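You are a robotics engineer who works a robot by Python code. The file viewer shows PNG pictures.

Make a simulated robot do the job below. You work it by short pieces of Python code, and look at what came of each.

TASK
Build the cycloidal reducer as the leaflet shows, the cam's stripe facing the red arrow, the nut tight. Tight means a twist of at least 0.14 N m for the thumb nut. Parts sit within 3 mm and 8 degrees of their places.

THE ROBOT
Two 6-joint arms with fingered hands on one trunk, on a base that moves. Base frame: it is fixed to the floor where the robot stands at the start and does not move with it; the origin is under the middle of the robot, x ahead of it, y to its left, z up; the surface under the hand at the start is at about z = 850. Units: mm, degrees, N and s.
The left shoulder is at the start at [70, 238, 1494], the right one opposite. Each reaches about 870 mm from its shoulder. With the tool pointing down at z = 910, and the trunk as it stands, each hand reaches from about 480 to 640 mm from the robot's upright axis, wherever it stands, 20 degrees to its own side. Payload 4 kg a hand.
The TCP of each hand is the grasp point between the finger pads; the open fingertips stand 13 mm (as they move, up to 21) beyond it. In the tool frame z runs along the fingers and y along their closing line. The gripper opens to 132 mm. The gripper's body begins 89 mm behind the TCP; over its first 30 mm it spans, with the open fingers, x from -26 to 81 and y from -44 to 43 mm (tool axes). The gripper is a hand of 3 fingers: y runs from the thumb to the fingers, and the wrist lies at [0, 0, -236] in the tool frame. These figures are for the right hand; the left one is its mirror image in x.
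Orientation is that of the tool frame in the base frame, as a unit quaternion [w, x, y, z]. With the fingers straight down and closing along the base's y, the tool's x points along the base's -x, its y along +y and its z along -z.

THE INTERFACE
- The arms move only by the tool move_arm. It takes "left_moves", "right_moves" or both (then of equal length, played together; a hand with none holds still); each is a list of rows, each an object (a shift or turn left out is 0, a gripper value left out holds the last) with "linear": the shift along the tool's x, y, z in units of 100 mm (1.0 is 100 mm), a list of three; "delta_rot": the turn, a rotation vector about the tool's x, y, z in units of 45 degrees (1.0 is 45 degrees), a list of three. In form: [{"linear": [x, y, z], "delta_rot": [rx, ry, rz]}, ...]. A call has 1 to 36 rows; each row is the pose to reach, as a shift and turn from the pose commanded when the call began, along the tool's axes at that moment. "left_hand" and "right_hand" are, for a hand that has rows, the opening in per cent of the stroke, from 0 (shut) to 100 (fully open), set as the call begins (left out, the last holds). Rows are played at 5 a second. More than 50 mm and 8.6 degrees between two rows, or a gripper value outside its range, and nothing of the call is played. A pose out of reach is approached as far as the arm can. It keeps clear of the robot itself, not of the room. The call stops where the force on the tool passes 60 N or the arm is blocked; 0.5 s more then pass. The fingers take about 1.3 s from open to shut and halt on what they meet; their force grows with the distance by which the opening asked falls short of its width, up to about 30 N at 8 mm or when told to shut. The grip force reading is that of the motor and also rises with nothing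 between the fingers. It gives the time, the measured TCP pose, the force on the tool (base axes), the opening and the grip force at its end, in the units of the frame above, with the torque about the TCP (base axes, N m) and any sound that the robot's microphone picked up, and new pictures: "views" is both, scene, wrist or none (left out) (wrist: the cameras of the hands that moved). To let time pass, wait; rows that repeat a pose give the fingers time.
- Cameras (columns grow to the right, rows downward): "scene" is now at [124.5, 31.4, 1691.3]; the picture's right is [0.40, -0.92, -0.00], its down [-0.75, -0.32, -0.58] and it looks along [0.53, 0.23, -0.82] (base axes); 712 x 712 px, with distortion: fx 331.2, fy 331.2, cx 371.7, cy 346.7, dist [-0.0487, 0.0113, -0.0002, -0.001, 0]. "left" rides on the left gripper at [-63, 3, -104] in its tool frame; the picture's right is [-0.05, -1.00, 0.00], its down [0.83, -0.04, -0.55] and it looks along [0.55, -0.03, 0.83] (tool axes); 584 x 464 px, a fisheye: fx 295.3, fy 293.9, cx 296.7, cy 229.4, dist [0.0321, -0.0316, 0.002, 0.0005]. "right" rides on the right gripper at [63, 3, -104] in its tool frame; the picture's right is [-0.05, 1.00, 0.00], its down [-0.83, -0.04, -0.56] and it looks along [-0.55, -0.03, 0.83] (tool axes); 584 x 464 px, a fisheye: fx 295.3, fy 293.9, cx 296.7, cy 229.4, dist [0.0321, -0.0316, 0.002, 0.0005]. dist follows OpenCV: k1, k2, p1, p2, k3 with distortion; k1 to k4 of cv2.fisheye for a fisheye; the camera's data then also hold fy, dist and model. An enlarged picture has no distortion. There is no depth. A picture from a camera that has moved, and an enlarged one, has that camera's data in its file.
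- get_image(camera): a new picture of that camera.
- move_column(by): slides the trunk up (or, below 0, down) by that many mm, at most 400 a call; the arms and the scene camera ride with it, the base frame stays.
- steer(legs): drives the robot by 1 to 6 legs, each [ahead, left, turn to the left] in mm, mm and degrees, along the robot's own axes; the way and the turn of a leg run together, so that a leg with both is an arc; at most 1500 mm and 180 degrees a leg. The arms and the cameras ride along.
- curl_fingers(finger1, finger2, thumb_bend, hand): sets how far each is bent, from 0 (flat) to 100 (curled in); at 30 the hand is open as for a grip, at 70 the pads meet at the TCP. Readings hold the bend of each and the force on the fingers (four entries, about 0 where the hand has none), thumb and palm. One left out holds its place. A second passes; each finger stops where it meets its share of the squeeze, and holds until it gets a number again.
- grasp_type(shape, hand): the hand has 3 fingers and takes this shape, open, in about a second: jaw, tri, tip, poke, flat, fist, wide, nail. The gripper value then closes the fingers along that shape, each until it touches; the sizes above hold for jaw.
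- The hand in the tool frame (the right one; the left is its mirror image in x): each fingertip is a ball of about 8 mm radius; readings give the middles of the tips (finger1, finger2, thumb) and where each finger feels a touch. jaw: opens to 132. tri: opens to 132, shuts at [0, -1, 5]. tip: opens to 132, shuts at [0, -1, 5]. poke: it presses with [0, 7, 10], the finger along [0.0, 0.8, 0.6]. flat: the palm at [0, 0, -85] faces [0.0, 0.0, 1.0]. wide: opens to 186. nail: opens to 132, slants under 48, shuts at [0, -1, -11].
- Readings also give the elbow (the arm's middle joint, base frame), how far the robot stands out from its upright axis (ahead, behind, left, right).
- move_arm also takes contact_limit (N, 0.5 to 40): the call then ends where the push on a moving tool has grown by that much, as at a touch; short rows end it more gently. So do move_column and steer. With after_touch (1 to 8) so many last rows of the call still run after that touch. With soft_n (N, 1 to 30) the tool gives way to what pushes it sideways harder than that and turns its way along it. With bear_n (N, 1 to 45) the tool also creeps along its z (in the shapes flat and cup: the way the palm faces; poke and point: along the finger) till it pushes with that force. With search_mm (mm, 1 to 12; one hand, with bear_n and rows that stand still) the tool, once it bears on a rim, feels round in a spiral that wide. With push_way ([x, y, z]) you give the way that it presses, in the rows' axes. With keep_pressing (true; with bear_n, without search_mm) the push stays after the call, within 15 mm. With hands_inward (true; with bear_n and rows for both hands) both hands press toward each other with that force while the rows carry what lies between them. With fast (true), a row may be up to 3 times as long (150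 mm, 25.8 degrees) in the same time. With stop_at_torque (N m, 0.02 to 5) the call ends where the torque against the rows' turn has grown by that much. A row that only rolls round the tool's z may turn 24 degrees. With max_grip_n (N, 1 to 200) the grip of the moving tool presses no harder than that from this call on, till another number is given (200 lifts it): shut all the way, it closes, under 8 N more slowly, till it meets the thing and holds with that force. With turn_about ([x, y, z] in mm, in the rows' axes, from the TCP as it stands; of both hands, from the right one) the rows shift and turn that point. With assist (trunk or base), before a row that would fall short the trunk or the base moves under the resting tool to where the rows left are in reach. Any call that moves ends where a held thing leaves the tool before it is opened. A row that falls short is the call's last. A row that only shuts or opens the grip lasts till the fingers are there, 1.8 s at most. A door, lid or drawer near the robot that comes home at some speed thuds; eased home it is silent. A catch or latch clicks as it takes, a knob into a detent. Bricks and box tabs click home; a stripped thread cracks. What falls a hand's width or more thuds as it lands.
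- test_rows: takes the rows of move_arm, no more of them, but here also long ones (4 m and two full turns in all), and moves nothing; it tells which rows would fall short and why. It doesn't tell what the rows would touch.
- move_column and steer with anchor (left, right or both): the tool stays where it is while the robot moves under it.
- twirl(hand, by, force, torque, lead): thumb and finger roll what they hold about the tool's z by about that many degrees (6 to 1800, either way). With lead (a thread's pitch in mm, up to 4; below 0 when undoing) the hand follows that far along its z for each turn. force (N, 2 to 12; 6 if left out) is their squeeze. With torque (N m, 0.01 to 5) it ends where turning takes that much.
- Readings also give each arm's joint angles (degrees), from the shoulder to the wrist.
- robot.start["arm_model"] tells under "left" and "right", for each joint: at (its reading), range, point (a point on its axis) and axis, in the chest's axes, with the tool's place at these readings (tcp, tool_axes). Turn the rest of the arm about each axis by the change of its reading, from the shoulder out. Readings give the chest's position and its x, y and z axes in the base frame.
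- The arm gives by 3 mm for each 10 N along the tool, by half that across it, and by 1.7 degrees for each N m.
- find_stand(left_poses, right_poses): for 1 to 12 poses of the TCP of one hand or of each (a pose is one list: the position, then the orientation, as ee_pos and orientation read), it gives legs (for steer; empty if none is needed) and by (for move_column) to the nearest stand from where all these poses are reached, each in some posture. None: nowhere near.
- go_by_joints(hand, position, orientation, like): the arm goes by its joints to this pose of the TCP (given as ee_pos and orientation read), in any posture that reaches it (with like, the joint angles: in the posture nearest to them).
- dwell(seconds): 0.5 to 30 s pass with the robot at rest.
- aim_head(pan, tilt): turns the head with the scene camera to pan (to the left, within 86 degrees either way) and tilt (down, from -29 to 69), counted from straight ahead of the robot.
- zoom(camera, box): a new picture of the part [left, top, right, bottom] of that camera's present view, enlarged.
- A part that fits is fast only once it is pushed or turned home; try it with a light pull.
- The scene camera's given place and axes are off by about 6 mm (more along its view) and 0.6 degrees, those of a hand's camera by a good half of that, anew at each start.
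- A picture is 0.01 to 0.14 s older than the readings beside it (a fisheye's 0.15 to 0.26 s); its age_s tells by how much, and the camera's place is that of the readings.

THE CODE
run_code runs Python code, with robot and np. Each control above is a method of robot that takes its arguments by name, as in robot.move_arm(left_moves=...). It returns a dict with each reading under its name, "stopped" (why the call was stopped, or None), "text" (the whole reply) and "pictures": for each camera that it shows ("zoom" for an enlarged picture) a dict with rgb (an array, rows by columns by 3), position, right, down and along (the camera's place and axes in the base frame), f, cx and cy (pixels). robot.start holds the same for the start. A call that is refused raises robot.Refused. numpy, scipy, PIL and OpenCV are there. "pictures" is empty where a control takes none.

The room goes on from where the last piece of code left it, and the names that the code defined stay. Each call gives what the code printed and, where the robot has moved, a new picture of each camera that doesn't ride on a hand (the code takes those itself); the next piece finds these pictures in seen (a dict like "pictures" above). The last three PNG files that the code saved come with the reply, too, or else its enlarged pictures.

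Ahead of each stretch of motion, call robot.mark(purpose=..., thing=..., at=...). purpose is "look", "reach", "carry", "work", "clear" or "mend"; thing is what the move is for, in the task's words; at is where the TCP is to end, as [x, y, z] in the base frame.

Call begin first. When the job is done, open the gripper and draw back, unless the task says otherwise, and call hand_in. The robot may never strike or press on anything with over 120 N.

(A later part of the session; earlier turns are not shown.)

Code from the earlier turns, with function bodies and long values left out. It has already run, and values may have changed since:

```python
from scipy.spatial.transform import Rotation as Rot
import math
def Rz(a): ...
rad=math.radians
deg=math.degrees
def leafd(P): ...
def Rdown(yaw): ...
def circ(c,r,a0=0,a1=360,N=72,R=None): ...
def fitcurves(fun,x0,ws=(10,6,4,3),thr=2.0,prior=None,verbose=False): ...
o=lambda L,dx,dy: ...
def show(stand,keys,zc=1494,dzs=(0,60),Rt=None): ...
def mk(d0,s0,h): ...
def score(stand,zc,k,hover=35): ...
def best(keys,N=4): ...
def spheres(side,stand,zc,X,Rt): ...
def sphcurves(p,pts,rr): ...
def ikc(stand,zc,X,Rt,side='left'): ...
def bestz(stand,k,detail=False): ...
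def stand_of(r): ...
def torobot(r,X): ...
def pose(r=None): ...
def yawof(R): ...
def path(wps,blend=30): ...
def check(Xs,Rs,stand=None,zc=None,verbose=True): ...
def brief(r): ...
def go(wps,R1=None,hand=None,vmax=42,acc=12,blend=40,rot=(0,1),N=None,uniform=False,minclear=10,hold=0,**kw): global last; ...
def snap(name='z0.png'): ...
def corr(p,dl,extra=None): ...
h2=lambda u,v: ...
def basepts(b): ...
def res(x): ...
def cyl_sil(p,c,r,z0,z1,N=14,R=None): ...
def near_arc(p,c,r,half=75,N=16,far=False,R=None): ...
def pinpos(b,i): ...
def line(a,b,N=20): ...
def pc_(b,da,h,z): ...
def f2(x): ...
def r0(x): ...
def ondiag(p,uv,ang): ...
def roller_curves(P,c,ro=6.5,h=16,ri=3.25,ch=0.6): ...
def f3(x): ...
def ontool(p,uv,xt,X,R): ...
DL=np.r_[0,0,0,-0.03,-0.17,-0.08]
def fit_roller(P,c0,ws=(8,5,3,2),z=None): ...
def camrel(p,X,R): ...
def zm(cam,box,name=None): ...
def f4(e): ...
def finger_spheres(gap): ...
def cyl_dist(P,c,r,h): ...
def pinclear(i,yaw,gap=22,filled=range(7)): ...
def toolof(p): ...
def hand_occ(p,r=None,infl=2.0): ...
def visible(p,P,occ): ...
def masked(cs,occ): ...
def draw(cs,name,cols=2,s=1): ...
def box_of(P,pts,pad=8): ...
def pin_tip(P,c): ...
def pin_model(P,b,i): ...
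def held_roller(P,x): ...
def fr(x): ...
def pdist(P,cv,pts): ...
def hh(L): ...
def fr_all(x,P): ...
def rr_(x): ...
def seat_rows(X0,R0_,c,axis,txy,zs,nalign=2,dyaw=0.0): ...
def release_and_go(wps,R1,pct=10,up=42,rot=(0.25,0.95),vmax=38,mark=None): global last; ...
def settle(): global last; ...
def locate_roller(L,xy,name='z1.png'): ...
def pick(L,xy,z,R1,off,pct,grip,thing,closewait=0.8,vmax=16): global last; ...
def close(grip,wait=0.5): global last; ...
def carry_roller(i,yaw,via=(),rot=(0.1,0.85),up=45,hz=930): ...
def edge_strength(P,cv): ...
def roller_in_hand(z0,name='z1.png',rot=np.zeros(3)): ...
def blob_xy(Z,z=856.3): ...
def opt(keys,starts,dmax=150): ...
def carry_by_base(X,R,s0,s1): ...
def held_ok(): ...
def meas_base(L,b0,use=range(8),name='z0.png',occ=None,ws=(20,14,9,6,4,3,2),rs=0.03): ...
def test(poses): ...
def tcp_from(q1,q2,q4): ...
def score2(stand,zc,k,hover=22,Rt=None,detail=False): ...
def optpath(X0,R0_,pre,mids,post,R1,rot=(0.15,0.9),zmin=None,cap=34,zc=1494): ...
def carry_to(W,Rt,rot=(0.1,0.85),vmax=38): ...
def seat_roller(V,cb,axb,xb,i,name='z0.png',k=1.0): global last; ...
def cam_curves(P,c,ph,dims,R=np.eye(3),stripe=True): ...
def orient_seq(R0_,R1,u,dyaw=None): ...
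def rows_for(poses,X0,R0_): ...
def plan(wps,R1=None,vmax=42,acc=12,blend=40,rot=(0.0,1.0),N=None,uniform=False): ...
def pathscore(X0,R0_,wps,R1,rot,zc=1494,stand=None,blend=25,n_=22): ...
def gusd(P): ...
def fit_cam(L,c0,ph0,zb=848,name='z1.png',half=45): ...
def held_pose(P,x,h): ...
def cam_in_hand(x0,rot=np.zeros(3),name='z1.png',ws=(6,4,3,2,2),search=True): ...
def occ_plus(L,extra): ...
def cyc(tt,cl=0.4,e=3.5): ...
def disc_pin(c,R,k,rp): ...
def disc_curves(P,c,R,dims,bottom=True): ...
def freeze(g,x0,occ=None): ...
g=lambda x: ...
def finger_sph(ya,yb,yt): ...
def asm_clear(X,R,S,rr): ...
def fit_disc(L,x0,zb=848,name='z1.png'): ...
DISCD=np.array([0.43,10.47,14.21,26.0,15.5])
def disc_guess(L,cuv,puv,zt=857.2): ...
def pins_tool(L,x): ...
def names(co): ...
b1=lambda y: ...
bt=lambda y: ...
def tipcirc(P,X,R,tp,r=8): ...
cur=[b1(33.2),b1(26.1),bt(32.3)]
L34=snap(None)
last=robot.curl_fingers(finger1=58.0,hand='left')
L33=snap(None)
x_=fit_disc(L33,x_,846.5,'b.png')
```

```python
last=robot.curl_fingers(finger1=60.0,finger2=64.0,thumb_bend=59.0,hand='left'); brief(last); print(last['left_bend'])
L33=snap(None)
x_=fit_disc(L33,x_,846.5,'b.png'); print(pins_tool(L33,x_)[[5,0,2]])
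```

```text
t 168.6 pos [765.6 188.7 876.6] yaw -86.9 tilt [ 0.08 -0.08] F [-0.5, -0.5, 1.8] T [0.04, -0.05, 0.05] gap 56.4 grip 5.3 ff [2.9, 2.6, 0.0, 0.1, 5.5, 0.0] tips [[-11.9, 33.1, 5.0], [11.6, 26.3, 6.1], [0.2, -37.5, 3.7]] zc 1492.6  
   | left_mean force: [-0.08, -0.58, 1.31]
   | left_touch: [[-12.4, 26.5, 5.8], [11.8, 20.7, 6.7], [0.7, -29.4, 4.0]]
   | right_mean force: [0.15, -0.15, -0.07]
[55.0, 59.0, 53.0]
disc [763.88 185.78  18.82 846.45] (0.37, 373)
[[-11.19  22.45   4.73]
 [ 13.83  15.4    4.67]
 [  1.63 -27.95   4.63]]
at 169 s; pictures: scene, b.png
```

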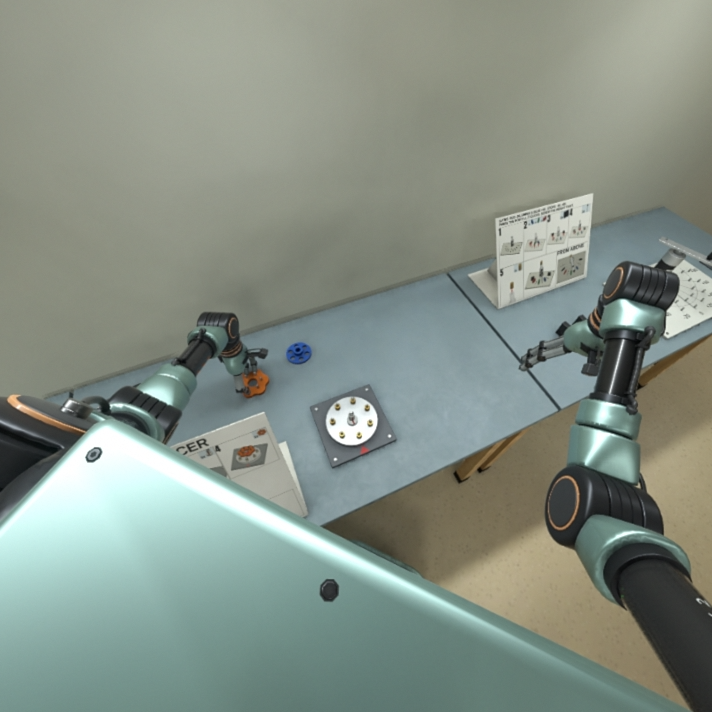

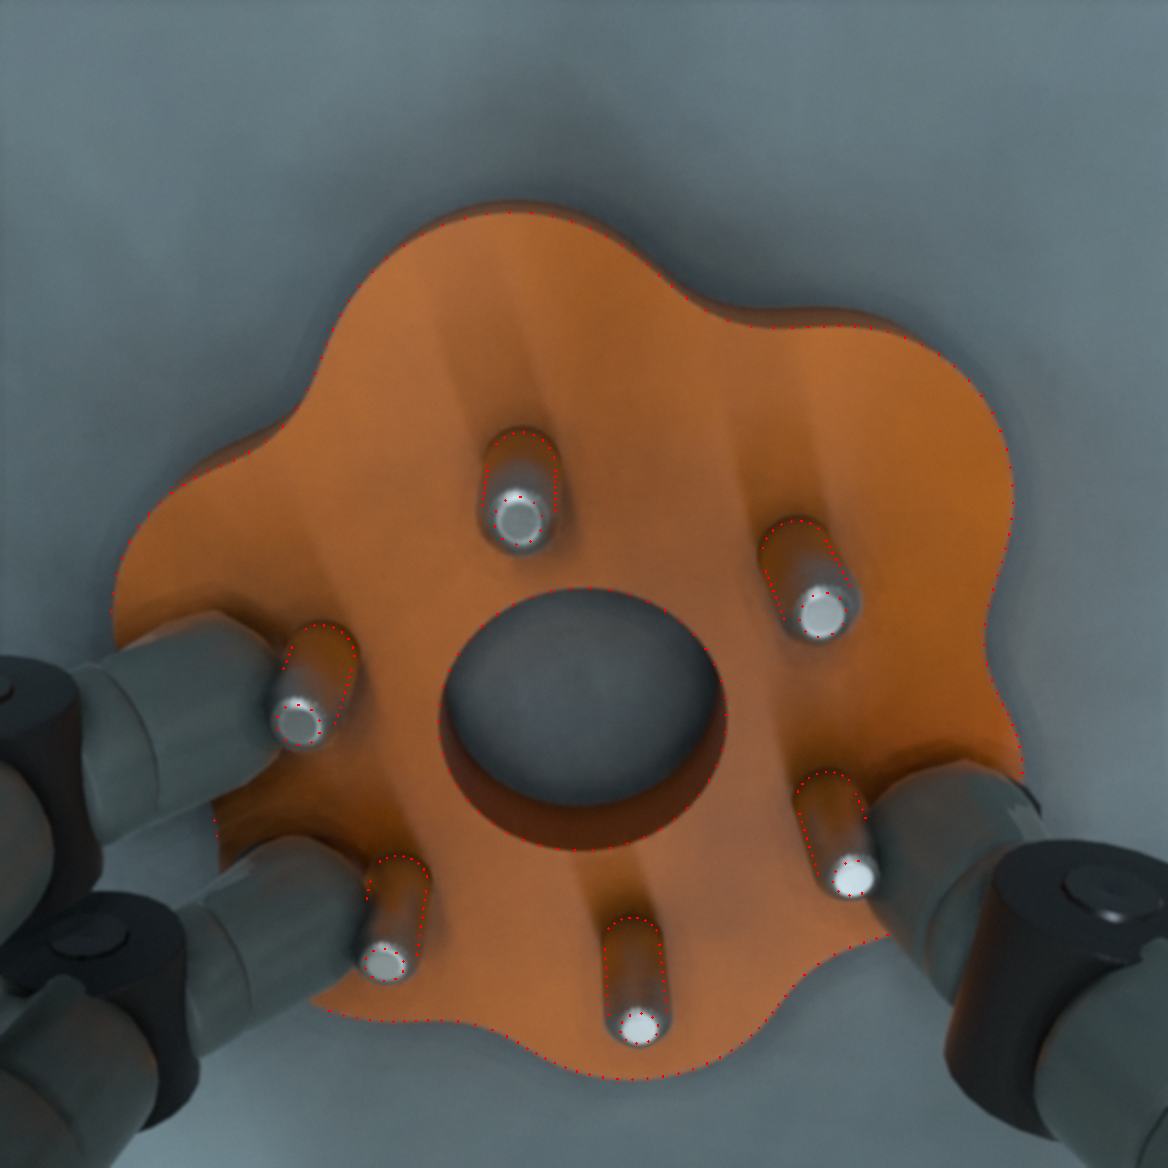

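```python
def part_pose(L,x):
    """x: bottom centre in tool frame (3), yaw relative to hand yaw, two tilts (tool x,y)"""
    X,R=toolof(L); Rr=R@Rot.from_rotvec(np.radians([x[4],x[5],0])).as_matrix()@np.diag([-1.,1,-1])@Rz(rad(x[3])); return X+R@x[:3],Rr
def disc_in_hand(L,x0,name='b.png',ws=((14,9,6),(4,3,2)),extra=None):
    c,Rr=part_pose(L,x0); P0=corr(L,DL); Z=zm('left',box_of(P0,circ(c+[0,0,8],50),6)); P=corr(Z,DL); occ=hand_occ(L,infl=1) if extra is None else occ_plus(L,extra)
    g=lambda x:disc_curves(P,*part_pose(L,x),DISCD); x=np.array(x0,float)
    for w_ in ws:
        f=freeze(g,x,occ); x,q=fitcurves(f,x,ws=w_,thr=1.0)
    draw(f(x),name,1,2); c,Rr=part_pose(L,x); print('disc in hand',x,q,'| centre',c,'valley %.2f'%(deg(math.atan2(Rr[1,0],Rr[0,0]))%60),'axis tilt',np.degrees(Rr[:2,2])); return x
Xc,Rc=toolof(L33); xh=np.r_[Rc.T@(np.array([x_[0],x_[1],x_[3]])-Xc),x_[2]-yawof(Rc),0,0]; print(xh)
xh=disc_in_hand(L33,xh); xh0=xh.copy()
X,R=pose()
robot.mark(purpose='carry',thing='orange cycloidal disc',at=[float(X[0]),float(X[1]),float(X[2]+16)])
last=robot.move_arm(left_moves=[{'linear':[0,0,-z/100],'delta_rot':[0,0,0]} for z in (3,9,16)]); brief(last)
settle(); brief(last)
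L35=snap('a.png'); xh=disc_in_hand(L35,xh)
```

```text
[ -4.74  -2.79  28.22 105.72   0.     0.  ]
disc in hand [ -4.7   -2.82  28.34 105.74   0.28   0.27] (0.32, 372) | centre [763.85 185.82 846.34] valley 18.84 axis tilt [ 0.2  -0.15]
t 169.7 pos [766.4 188.7 891.7] yaw -86.9 tilt [0. 0.] F [0.0, 0.5, -0.8] T [-0.02, 0.01, -0.01] gap 56.3 grip 5.3 ff [2.9, 2.3, 0.0, 0.1, 5.2, 0.1] tips [[-11.9, 33.1, 5.0], [12.2, 27.0, 5.9], [0.2, -37.5, 3.7]] zc 1492.5  
   | left_touch: [[-12.2, 27.0, 6.0], [12.3, 20.1, 6.3], [-0.7, -29.9, 4.1]]
   | left joints allow a turn about the tool's z of: [180.0, -160.0]
t 170.2 pos [767.3 188.3 891.9] yaw -86.9 tilt [0. 0.] F [-0.7, 0.2, -0.9] T [0.0, -0.02, -0.01] gap 56.3 grip 5.3 ff [2.9, 2.2, 0.1, 0.1, 5.2, 0.0] tips [[-11.9, 33.1, 5.0], [12.2, 27.0, 5.9], [0.2, -37.5, 3.7]] zc 1492.6  
   | left_mean force: [-0.04, -0.56, -1.03]
   | left_touch: [[-12.0, 26.9, 6.2], [11.5, 20.0, 5.6], [0.8, -29.9, 4.4]]
   | right_mean force: [-0.29, 0.04, -0.58]
disc in hand [ -5.07  -2.9   28.69 105.38   0.7   -0.96] (0.35, 374) | centre [764.59 184.58 862.96] valley 18.30 axis tilt [0.58 1.22]
at 170 s; pictures: scene, a.png, b.png
```

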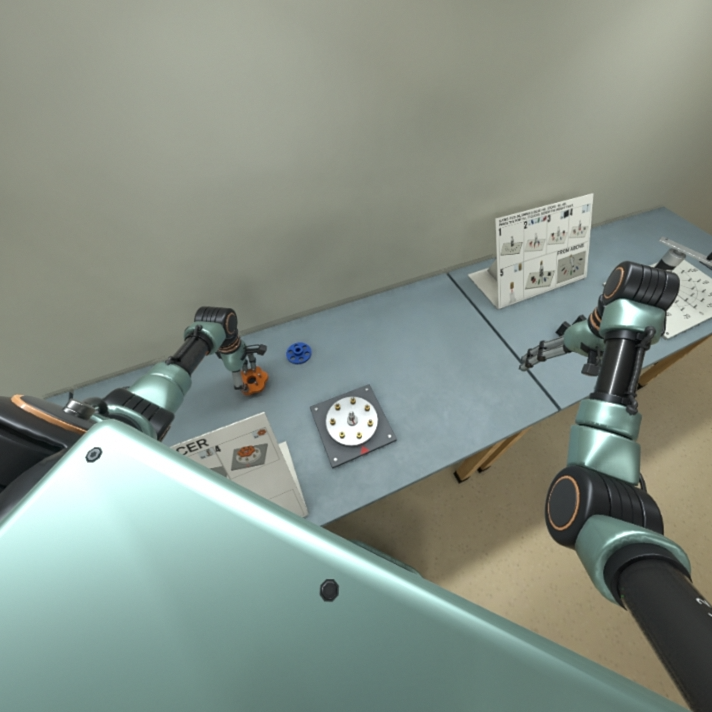

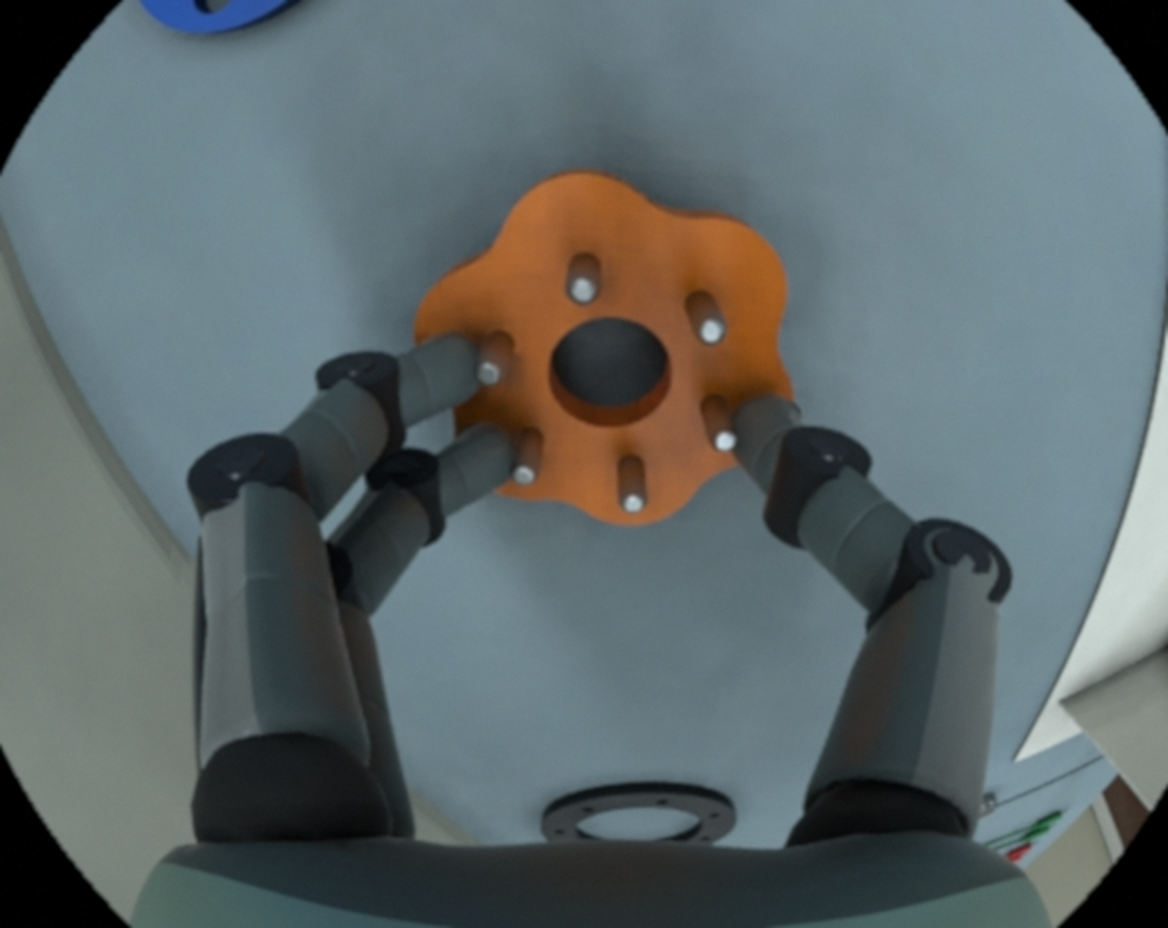

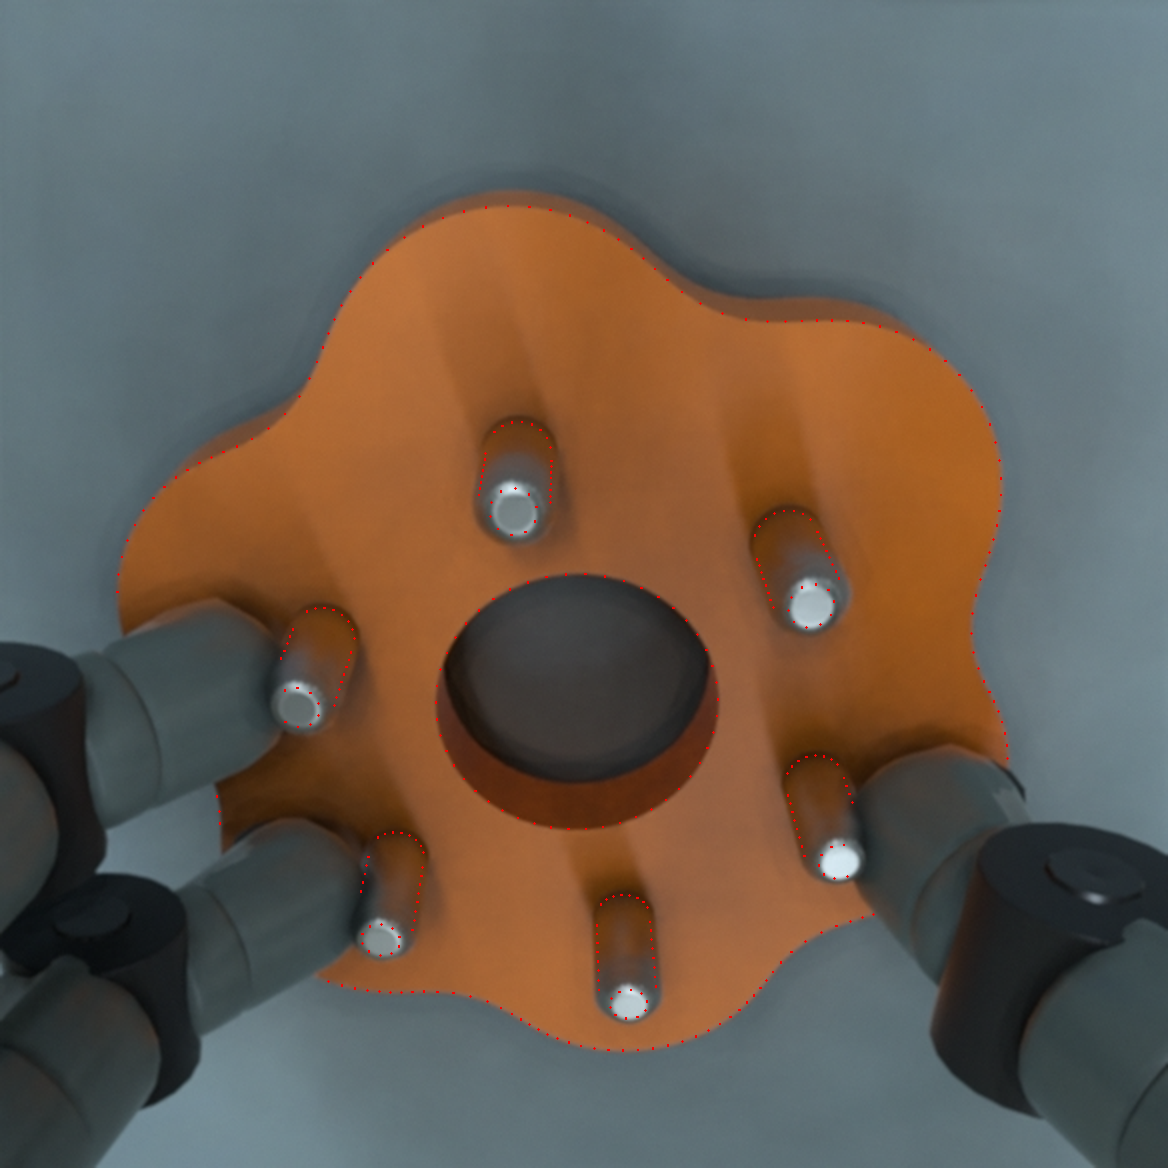

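```python
PH=-157.35; u_=np.array([math.cos(rad(PH)),math.sin(rad(PH))])
bc=np.array([637.7,-103.8]); yaw=22.65-xh[3]; R1=Rdown(yaw)
tgt=np.r_[bc+3.5*u_,929.5]-R1@xh[:3]; print(yaw,tgt)
X,R=pose()
W=optpath(X,R,[X+[-4,-8,25]],[(X+tgt)/2+[0,0,35]],[tgt+[8,20,4],tgt],R1,rot=(0.1,0.9),zmin=[960])
rows,Xs,Rs=plan(W,R1,34,7,30,(0.1,0.9)); check(Xs,Rs)
print(robot.test_rows(left_moves=rows)['text'][:400])
for X_,R_ in zip(Xs,Rs):
    c_=X_+R_@xh[:3]; print(np.round(c_),round(np.linalg.norm(c_[:2]-bc)))
```

```text
-82.73320356323777 [636.71 -99.75 958.19]
via [[675.0, 31.0, 977.0]] len 344 scores [53, 56, 56, 53, 50, 47, 44, 41, 39, 37, 35, 34, 34, 34, 34, 35, 37, 40, 47, 56, 57, 36]
  rows 15 clear 33 (13, array([670.,  13., 974.])) joint margin 5.2 q end [  2.  -4.   0.  97.  -4. -99.  32.] min elbow 59 max dq 7.0
every row is in reach
left fingertips at the last pose, as now bent (base frame): [[668.0, -106.0, 951.0], [659.0, -82.0, 951.0], [597.0, -102.0, 953.0]]
[764. 182. 868.] 312
[762. 178. 878.] 308
[755. 166. 890.] 294
[743. 146. 900.] 271
[728. 119. 911.] 241
[712.  92. 922.] 210
[696.  65. 932.] 179
[680.  38. 943.] 148
[668.   7. 946.] 115
[659. -24. 942.] 82
[651. -54. 938.] 52
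[645. -77. 935.] 28
[639. -93. 932.] 11
[ 636. -102.  930.] 3
[ 634. -105.  930.] 4
at 170 s; pictures: scene
```

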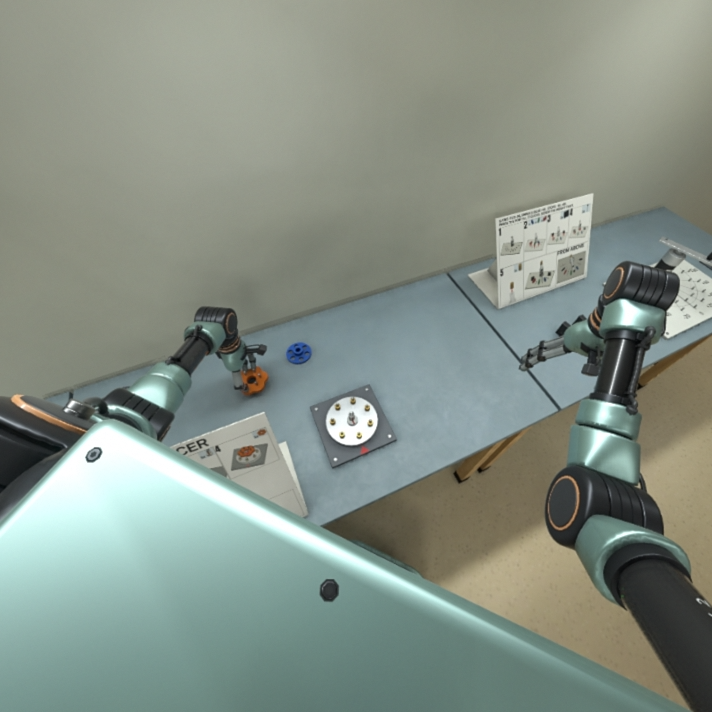

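```python
robot.mark(purpose='carry',thing='orange cycloidal disc',at=[float(v) for v in tgt])
go(W,R1,vmax=34,acc=7,blend=30,rot=(0.1,0.9)); settle(); brief(last)
L36=snap('a.png'); xh=disc_in_hand(L36,xh)
```

```text
rows 15 clear 33 (13, array([670.,  13., 974.])) joint margin 5.2 q end [  2.  -4.   0.  97.  -4. -99.  32.] min elbow 59 max dq 7.0
t 174.3 pos [634.4 -97.1 957.8] yaw -83.2 tilt [0.08 0.09] F [-0.2, 0.1, -0.5] T [0.0, 0.01, 0.0] gap 56.1 grip 5.4 ff [2.9, 2.3, 0.1, 0.0, 5.1, 0.0] tips [[-11.9, 33.1, 5.0], [12.2, 27.0, 5.9], [0.2, -37.5, 3.7]] zc 1492.8  
   | left_touch: [[-12.1, 27.8, 6.1], [11.3, 19.8, 5.9], [0.0, -29.1, 5.0]]
   | left joints allow a turn about the tool's z of: [200.0, -140.0]
t 174.8 pos [634.4 -97.1 957.9] yaw -83.2 tilt [0. 0.] F [0.1, 0.7, -0.6] T [-0.01, 0.0, 0.02] gap 56.1 grip 5.6 ff [3.0, 2.3, 0.1, 0.1, 5.1, 0.0] tips [[-11.9, 33.1, 5.0], [12.2, 27.0, 5.9], [0.2, -37.5, 3.7]] zc 1492.8  
   | left_mean force: [0.51, 0.21, -0.87]
   | left_touch: [[-11.8, 27.1, 5.9], [10.7, 19.8, 6.2], [-0.7, -29.8, 5.0]]
   | right_mean force: [-0.02, 0.01, -0.3]
disc in hand [ -5.02  -2.89  29.04 105.19   0.89  -0.85] (0.48, 375) | centre [ 632.27 -101.94  928.35] valley 21.87 axis tilt [0.67 0.93]
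at 175 s; pictures: scene, a.png, b.png
```

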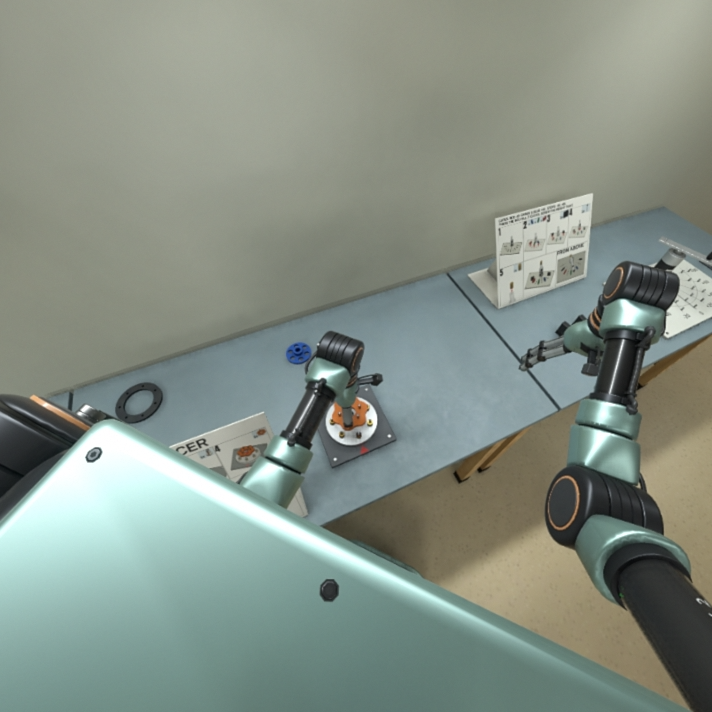

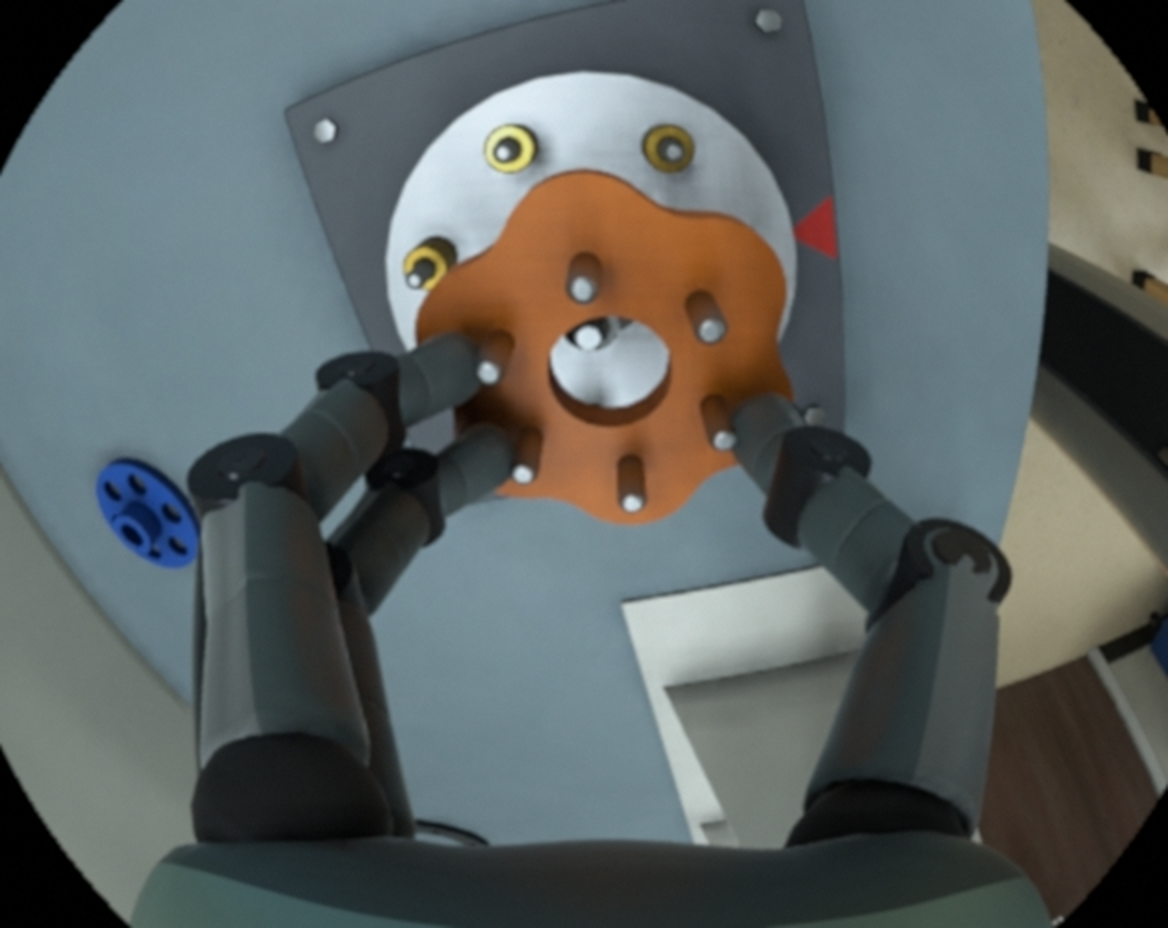

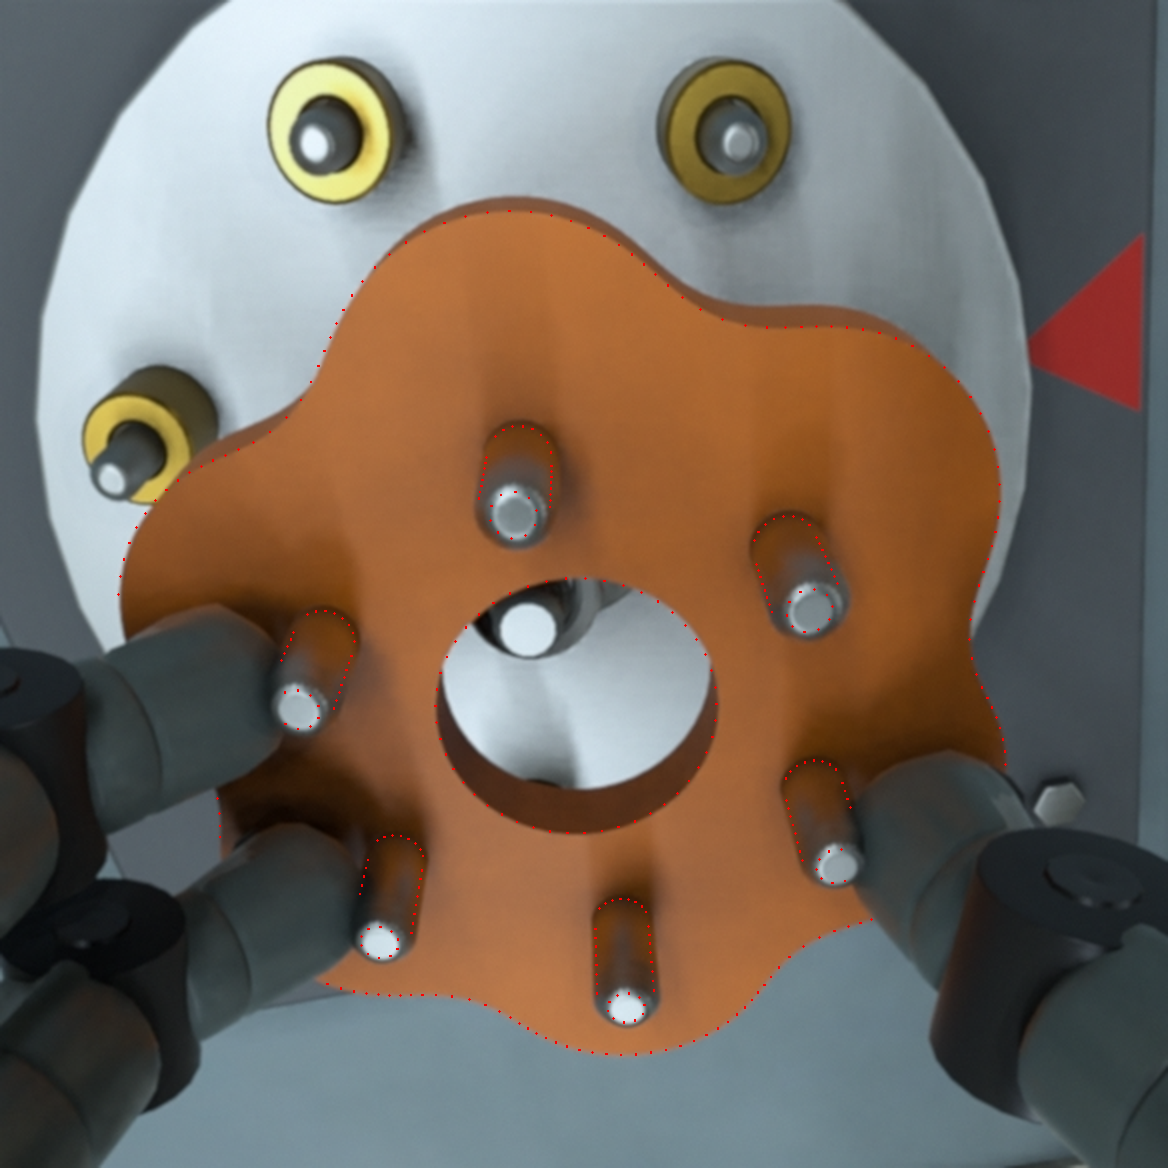

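```python
def disc_occ(L,x):
    c,Rr=part_pose(L,x); pr,nr=cyc(np.linspace(0,2*np.pi,72,endpoint=False),0.43); ex=[]
    for z_ in (2.5,8):
        ex+=[(c+Rr@(p_-n_*2.2+[0,0,z_]),3.0) for p_,n_ in zip(pr,nr)]
    for r_,N_,s_ in ((33,24,6.5),(21,18,6.5)):
        ex+=[(c+Rr@np.array([r_*math.cos(a_),r_*math.sin(a_),5.2]),s_) for a_ in np.linspace(0,2*np.pi,N_,endpoint=False)]
    return ex
occ=occ_plus(L36,disc_occ(L36,xh))
b36=meas_base(L36,np.r_[bc,877.8,PH],use=[4,5,6],name='a.png',occ=occ)
P0=corr(L36,DL); top=np.r_[b36[:2],b36[2]+45.85]
Z=zm('left',box_of(P0,circ(top,12),6)); P=corr(Z,DL,np.r_[0,0,0,b36[4:7]])
g_=lambda x:[(P,circ([x[0],x[1],top[2]],x[2],N=40))]
xs,q=fitcurves(g_,[top[0],top[1],2.9],ws=(25,14,8,4),thr=1.0); print(xs,q); draw(g_(xs)+[(P,circ(top,2.9,N=40))],'b.png',1,1)
```

```text
base [ 637.72 -103.77  877.83 -157.34] rot [-0.02 -0.01 -0.01] (0.61, 165) pins [4, 5, 6]
[ 637.83 -103.74    2.98] (0.18, 40)
at 175 s; pictures: a.png, b.png
```

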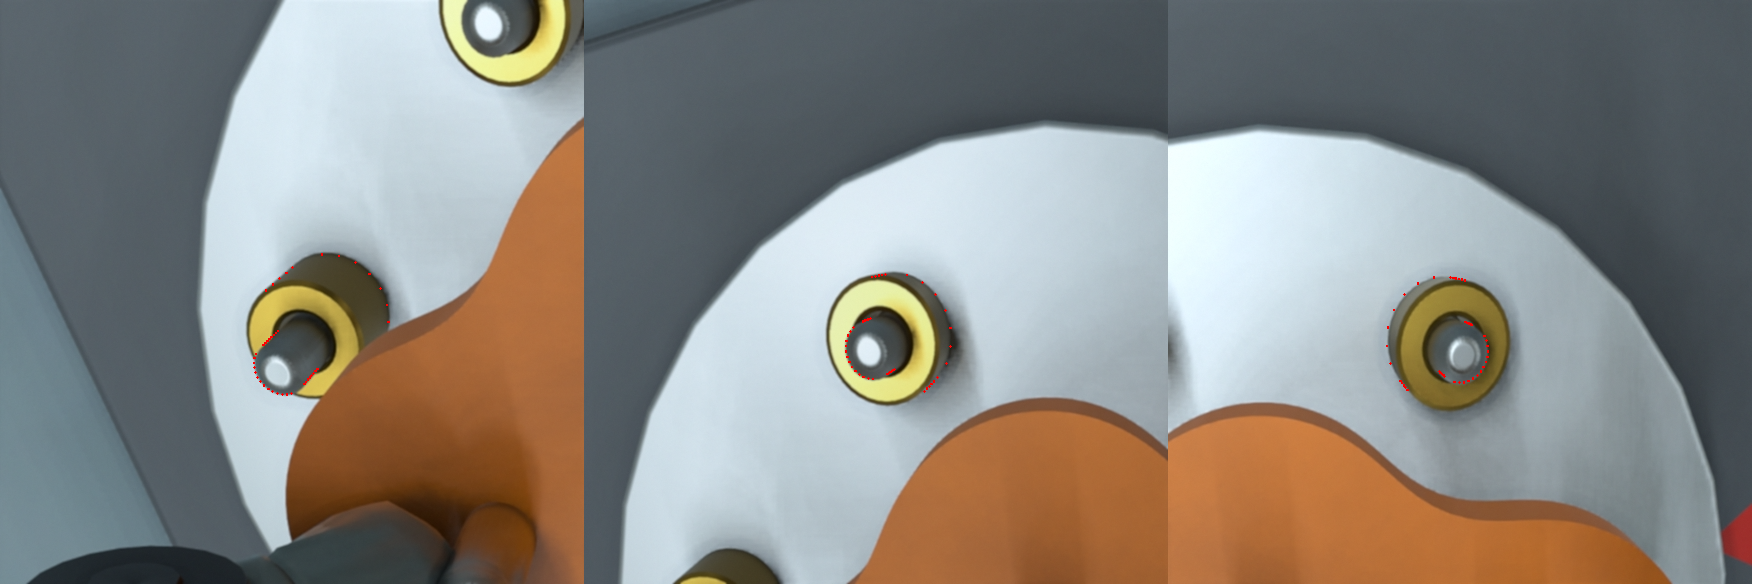

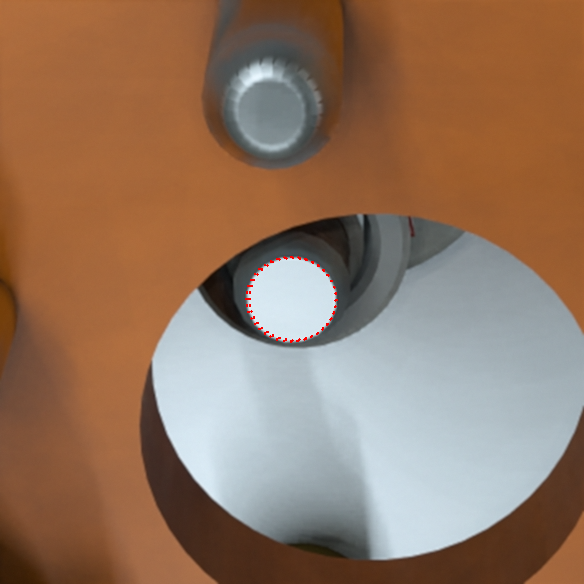

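```python
bc=np.array([637.77,-103.76]); txy=bc+3.5*u_
Xc,Rc=toolof(L36); c,Rr=part_pose(L36,xh); val=deg(math.atan2(Rr[1,0],Rr[0,0]))%60
rows,poses=seat_rows(Xc,Rc,c,Rr[:,2],txy,[926,921,913,905,900,897.5],nalign=2,dyaw=22.65-val)
print(robot.test_rows(left_moves=rows)['text'][:300])
robot.mark(purpose='carry',thing='orange cycloidal disc',at=[float(v) for v in poses[-1][0]])
last=robot.move_arm(left_moves=rows,contact_limit=3); brief(last)
settle(); brief(last)
L37=snap('a.png'); xh=disc_in_hand(L37,xh)
```

```text
every row is in reach
left fingertips at the last pose, as now bent (base frame): [[670.0, -109.0, 921.0], [661.0, -86.0, 921.0], [599.0, -106.0, 922.0]]
t 176.7 pos [ 636.1 -101.2  926.7] yaw -82.3 tilt [0.84 0.79] F [-0.3, -0.3, -1.5] T [0.01, 0.0, -0.02] gap 56.1 grip 5.5 ff [2.9, 2.3, 0.0, 0.0, 5.1, 0.0] tips [[-11.9, 33.1, 5.0], [12.2, 27.0, 5.9], [0.2, -37.5, 3.7]] zc 1492.8  
   | left_touch: [[-12.3, 27.1, 5.6], [11.1, 19.8, 6.2], [-0.8, -29.6, 4.4]]
   | left joints allow a turn about the tool's z of: [200.0, -140.0]
t 177.2 pos [ 636.  -101.1  926.7] yaw -82.3 tilt [0.84 0.79] F [-0.1, 0.0, -0.9] T [0.0, -0.03, 0.0] gap 56.1 grip 5.0 ff [2.9, 2.2, 0.0, 0.0, 5.1, 0.0] tips [[-11.9, 33.1, 5.0], [12.2, 27.0, 5.9], [0.2, -37.5, 3.7]] zc 1492.8  
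   | left_mean force: [-0.48, 0.01, -1.03]
   | left_touch: [[-12.0, 27.4, 5.7], [11.2, 19.7, 6.8], [-0.1, -30.1, 5.5]]
   | right_mean force: [-0.11, -0.08, 0.0]
disc in hand [ -5.05  -2.92  28.95 105.1    0.97  -0.78] (0.46, 375) | centre [ 634.73 -104.61  897.68] valley 22.76 axis tilt [-0.07 -0.03]
at 177 s; pictures: scene, a.png, b.png
```

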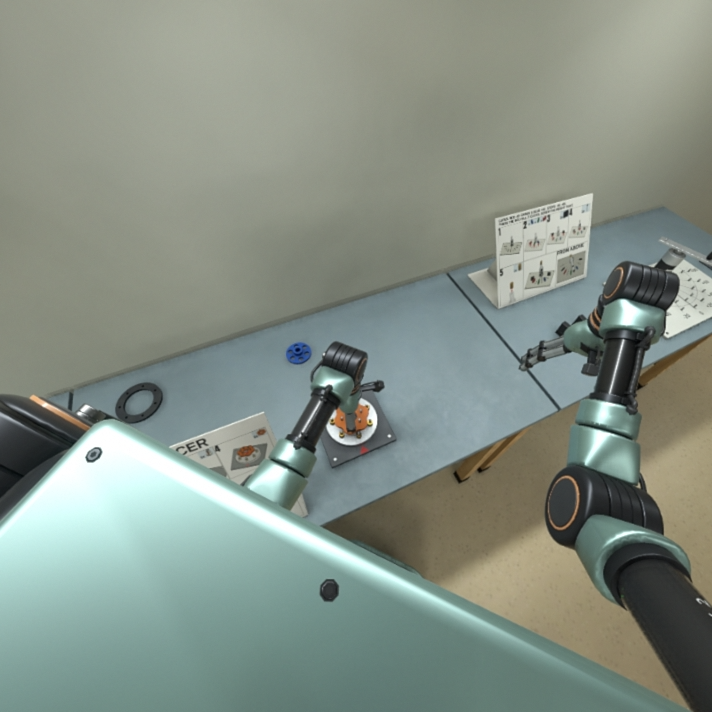

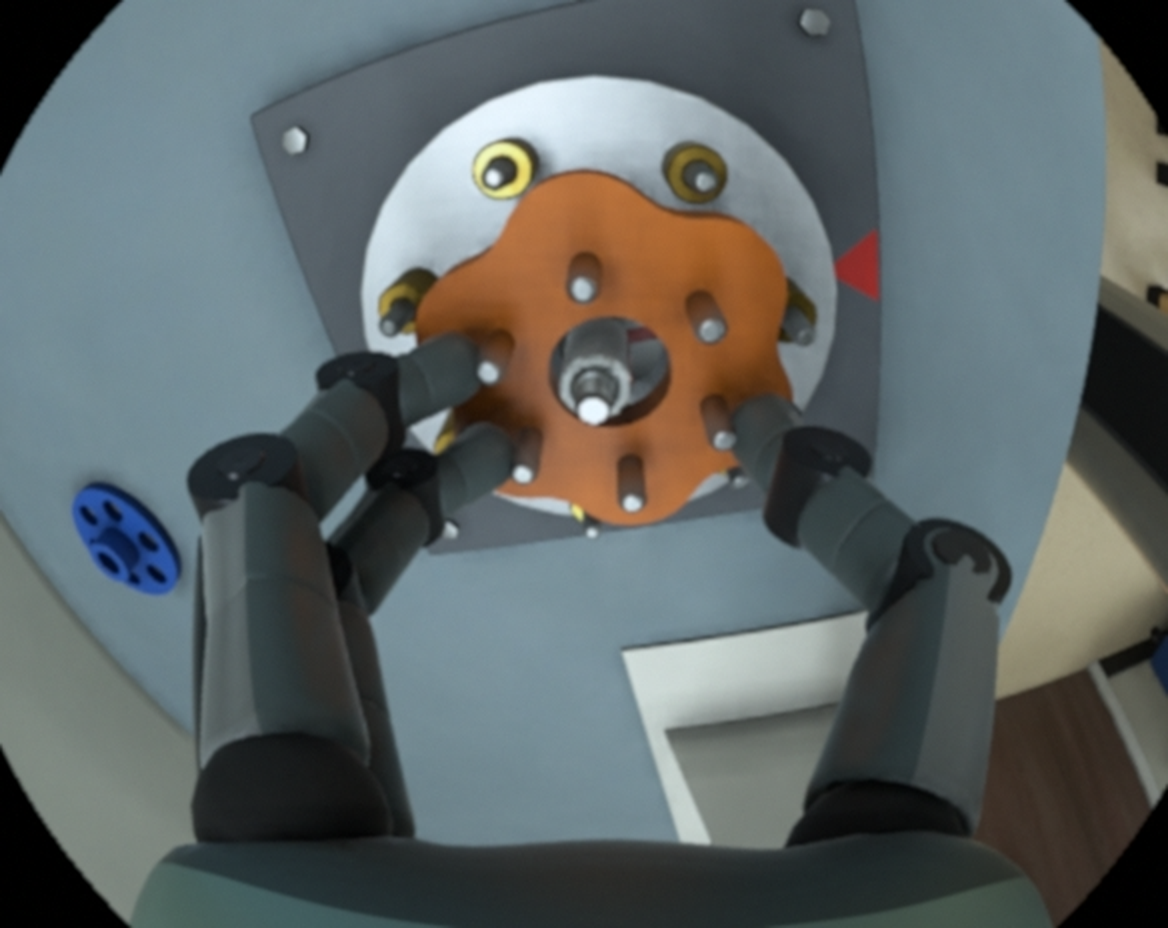

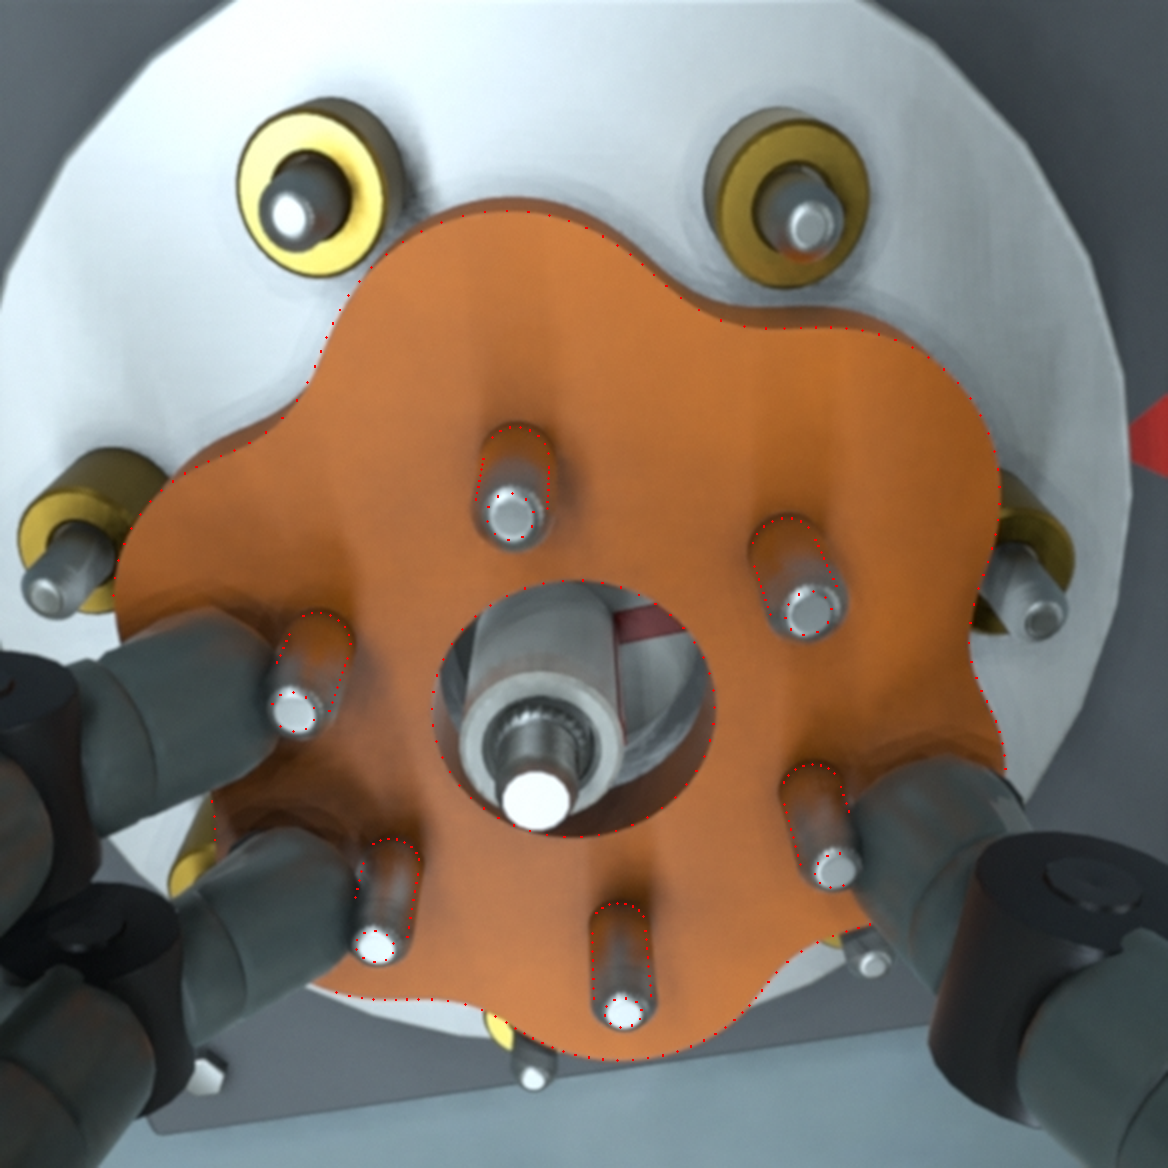

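```python
occ=occ_plus(L37,disc_occ(L37,xh))
b37=meas_base(L37,np.r_[bc,877.8,PH],use=[0,4,5,6],name='a.png',occ=occ)
def tipfit(L,pt,r0,half=9,ws=(25,14,8,4)):
    P0=corr(L,DL); bx=box_of(P0,circ(pt,half),2); cx_,cy_=(bx[0]+bx[2])/2,(bx[1]+bx[3])/2
    Z=zm('left',[cx_-49,cy_-49,cx_+49,cy_+49]); P=corr(Z,DL)
    g_=lambda x:[(P,circ([x[0],x[1],pt[2]],x[2],N=36))]
    xs,q=fitcurves(g_,[pt[0],pt[1],r0],ws=ws,thr=1.0,prior=lambda x:[(x[2]-r0)*30]*3); return xs,q,g_(xs)
cs=[]; obsT={}
for i in (0,1,2,4,5,6,7):
    pt=pinpos(b37,i)+[0,0,28.13] if i<7 else np.r_[b37[:2],b37[2]+45.85]
    xs,q,cv=tipfit(L37,pt,1.45 if i<7 else 2.98,ws=(9,6,4)); cs+=cv; obsT[i]=xs; print(i,xs,xs[:2]-pt[:2],q)
draw(cs,'b.png',4,1)
```

```text
base [ 637.86 -103.32  878.1  -157.39] rot [-0.03 -0.01 -0.  ] (0.74, 167) pins [0, 4, 5, 6]
0 [ 591.79 -122.3     1.66] [0.09 0.24] (1.2, 39)
1 [594.37 -79.4    1.39] [ 0.32 -0.19] (0.32, 39)
2 [629.44 -54.36   1.36] [ 0.05 -0.32] (0.34, 39)
4 [ 688.15 -106.18    1.55] [ 0.36 -0.14] (1.12, 39)
5 [ 666.85 -144.14    1.35] [-0.02 -0.09] (0.41, 39)
6 [ 624.19 -151.63    1.73] [ 0.08 -0.24] (0.74, 39)
7 [ 637.9  -103.36    2.99] [ 0.04 -0.04] (0.16, 39)
at 177 s; pictures: a.png
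```

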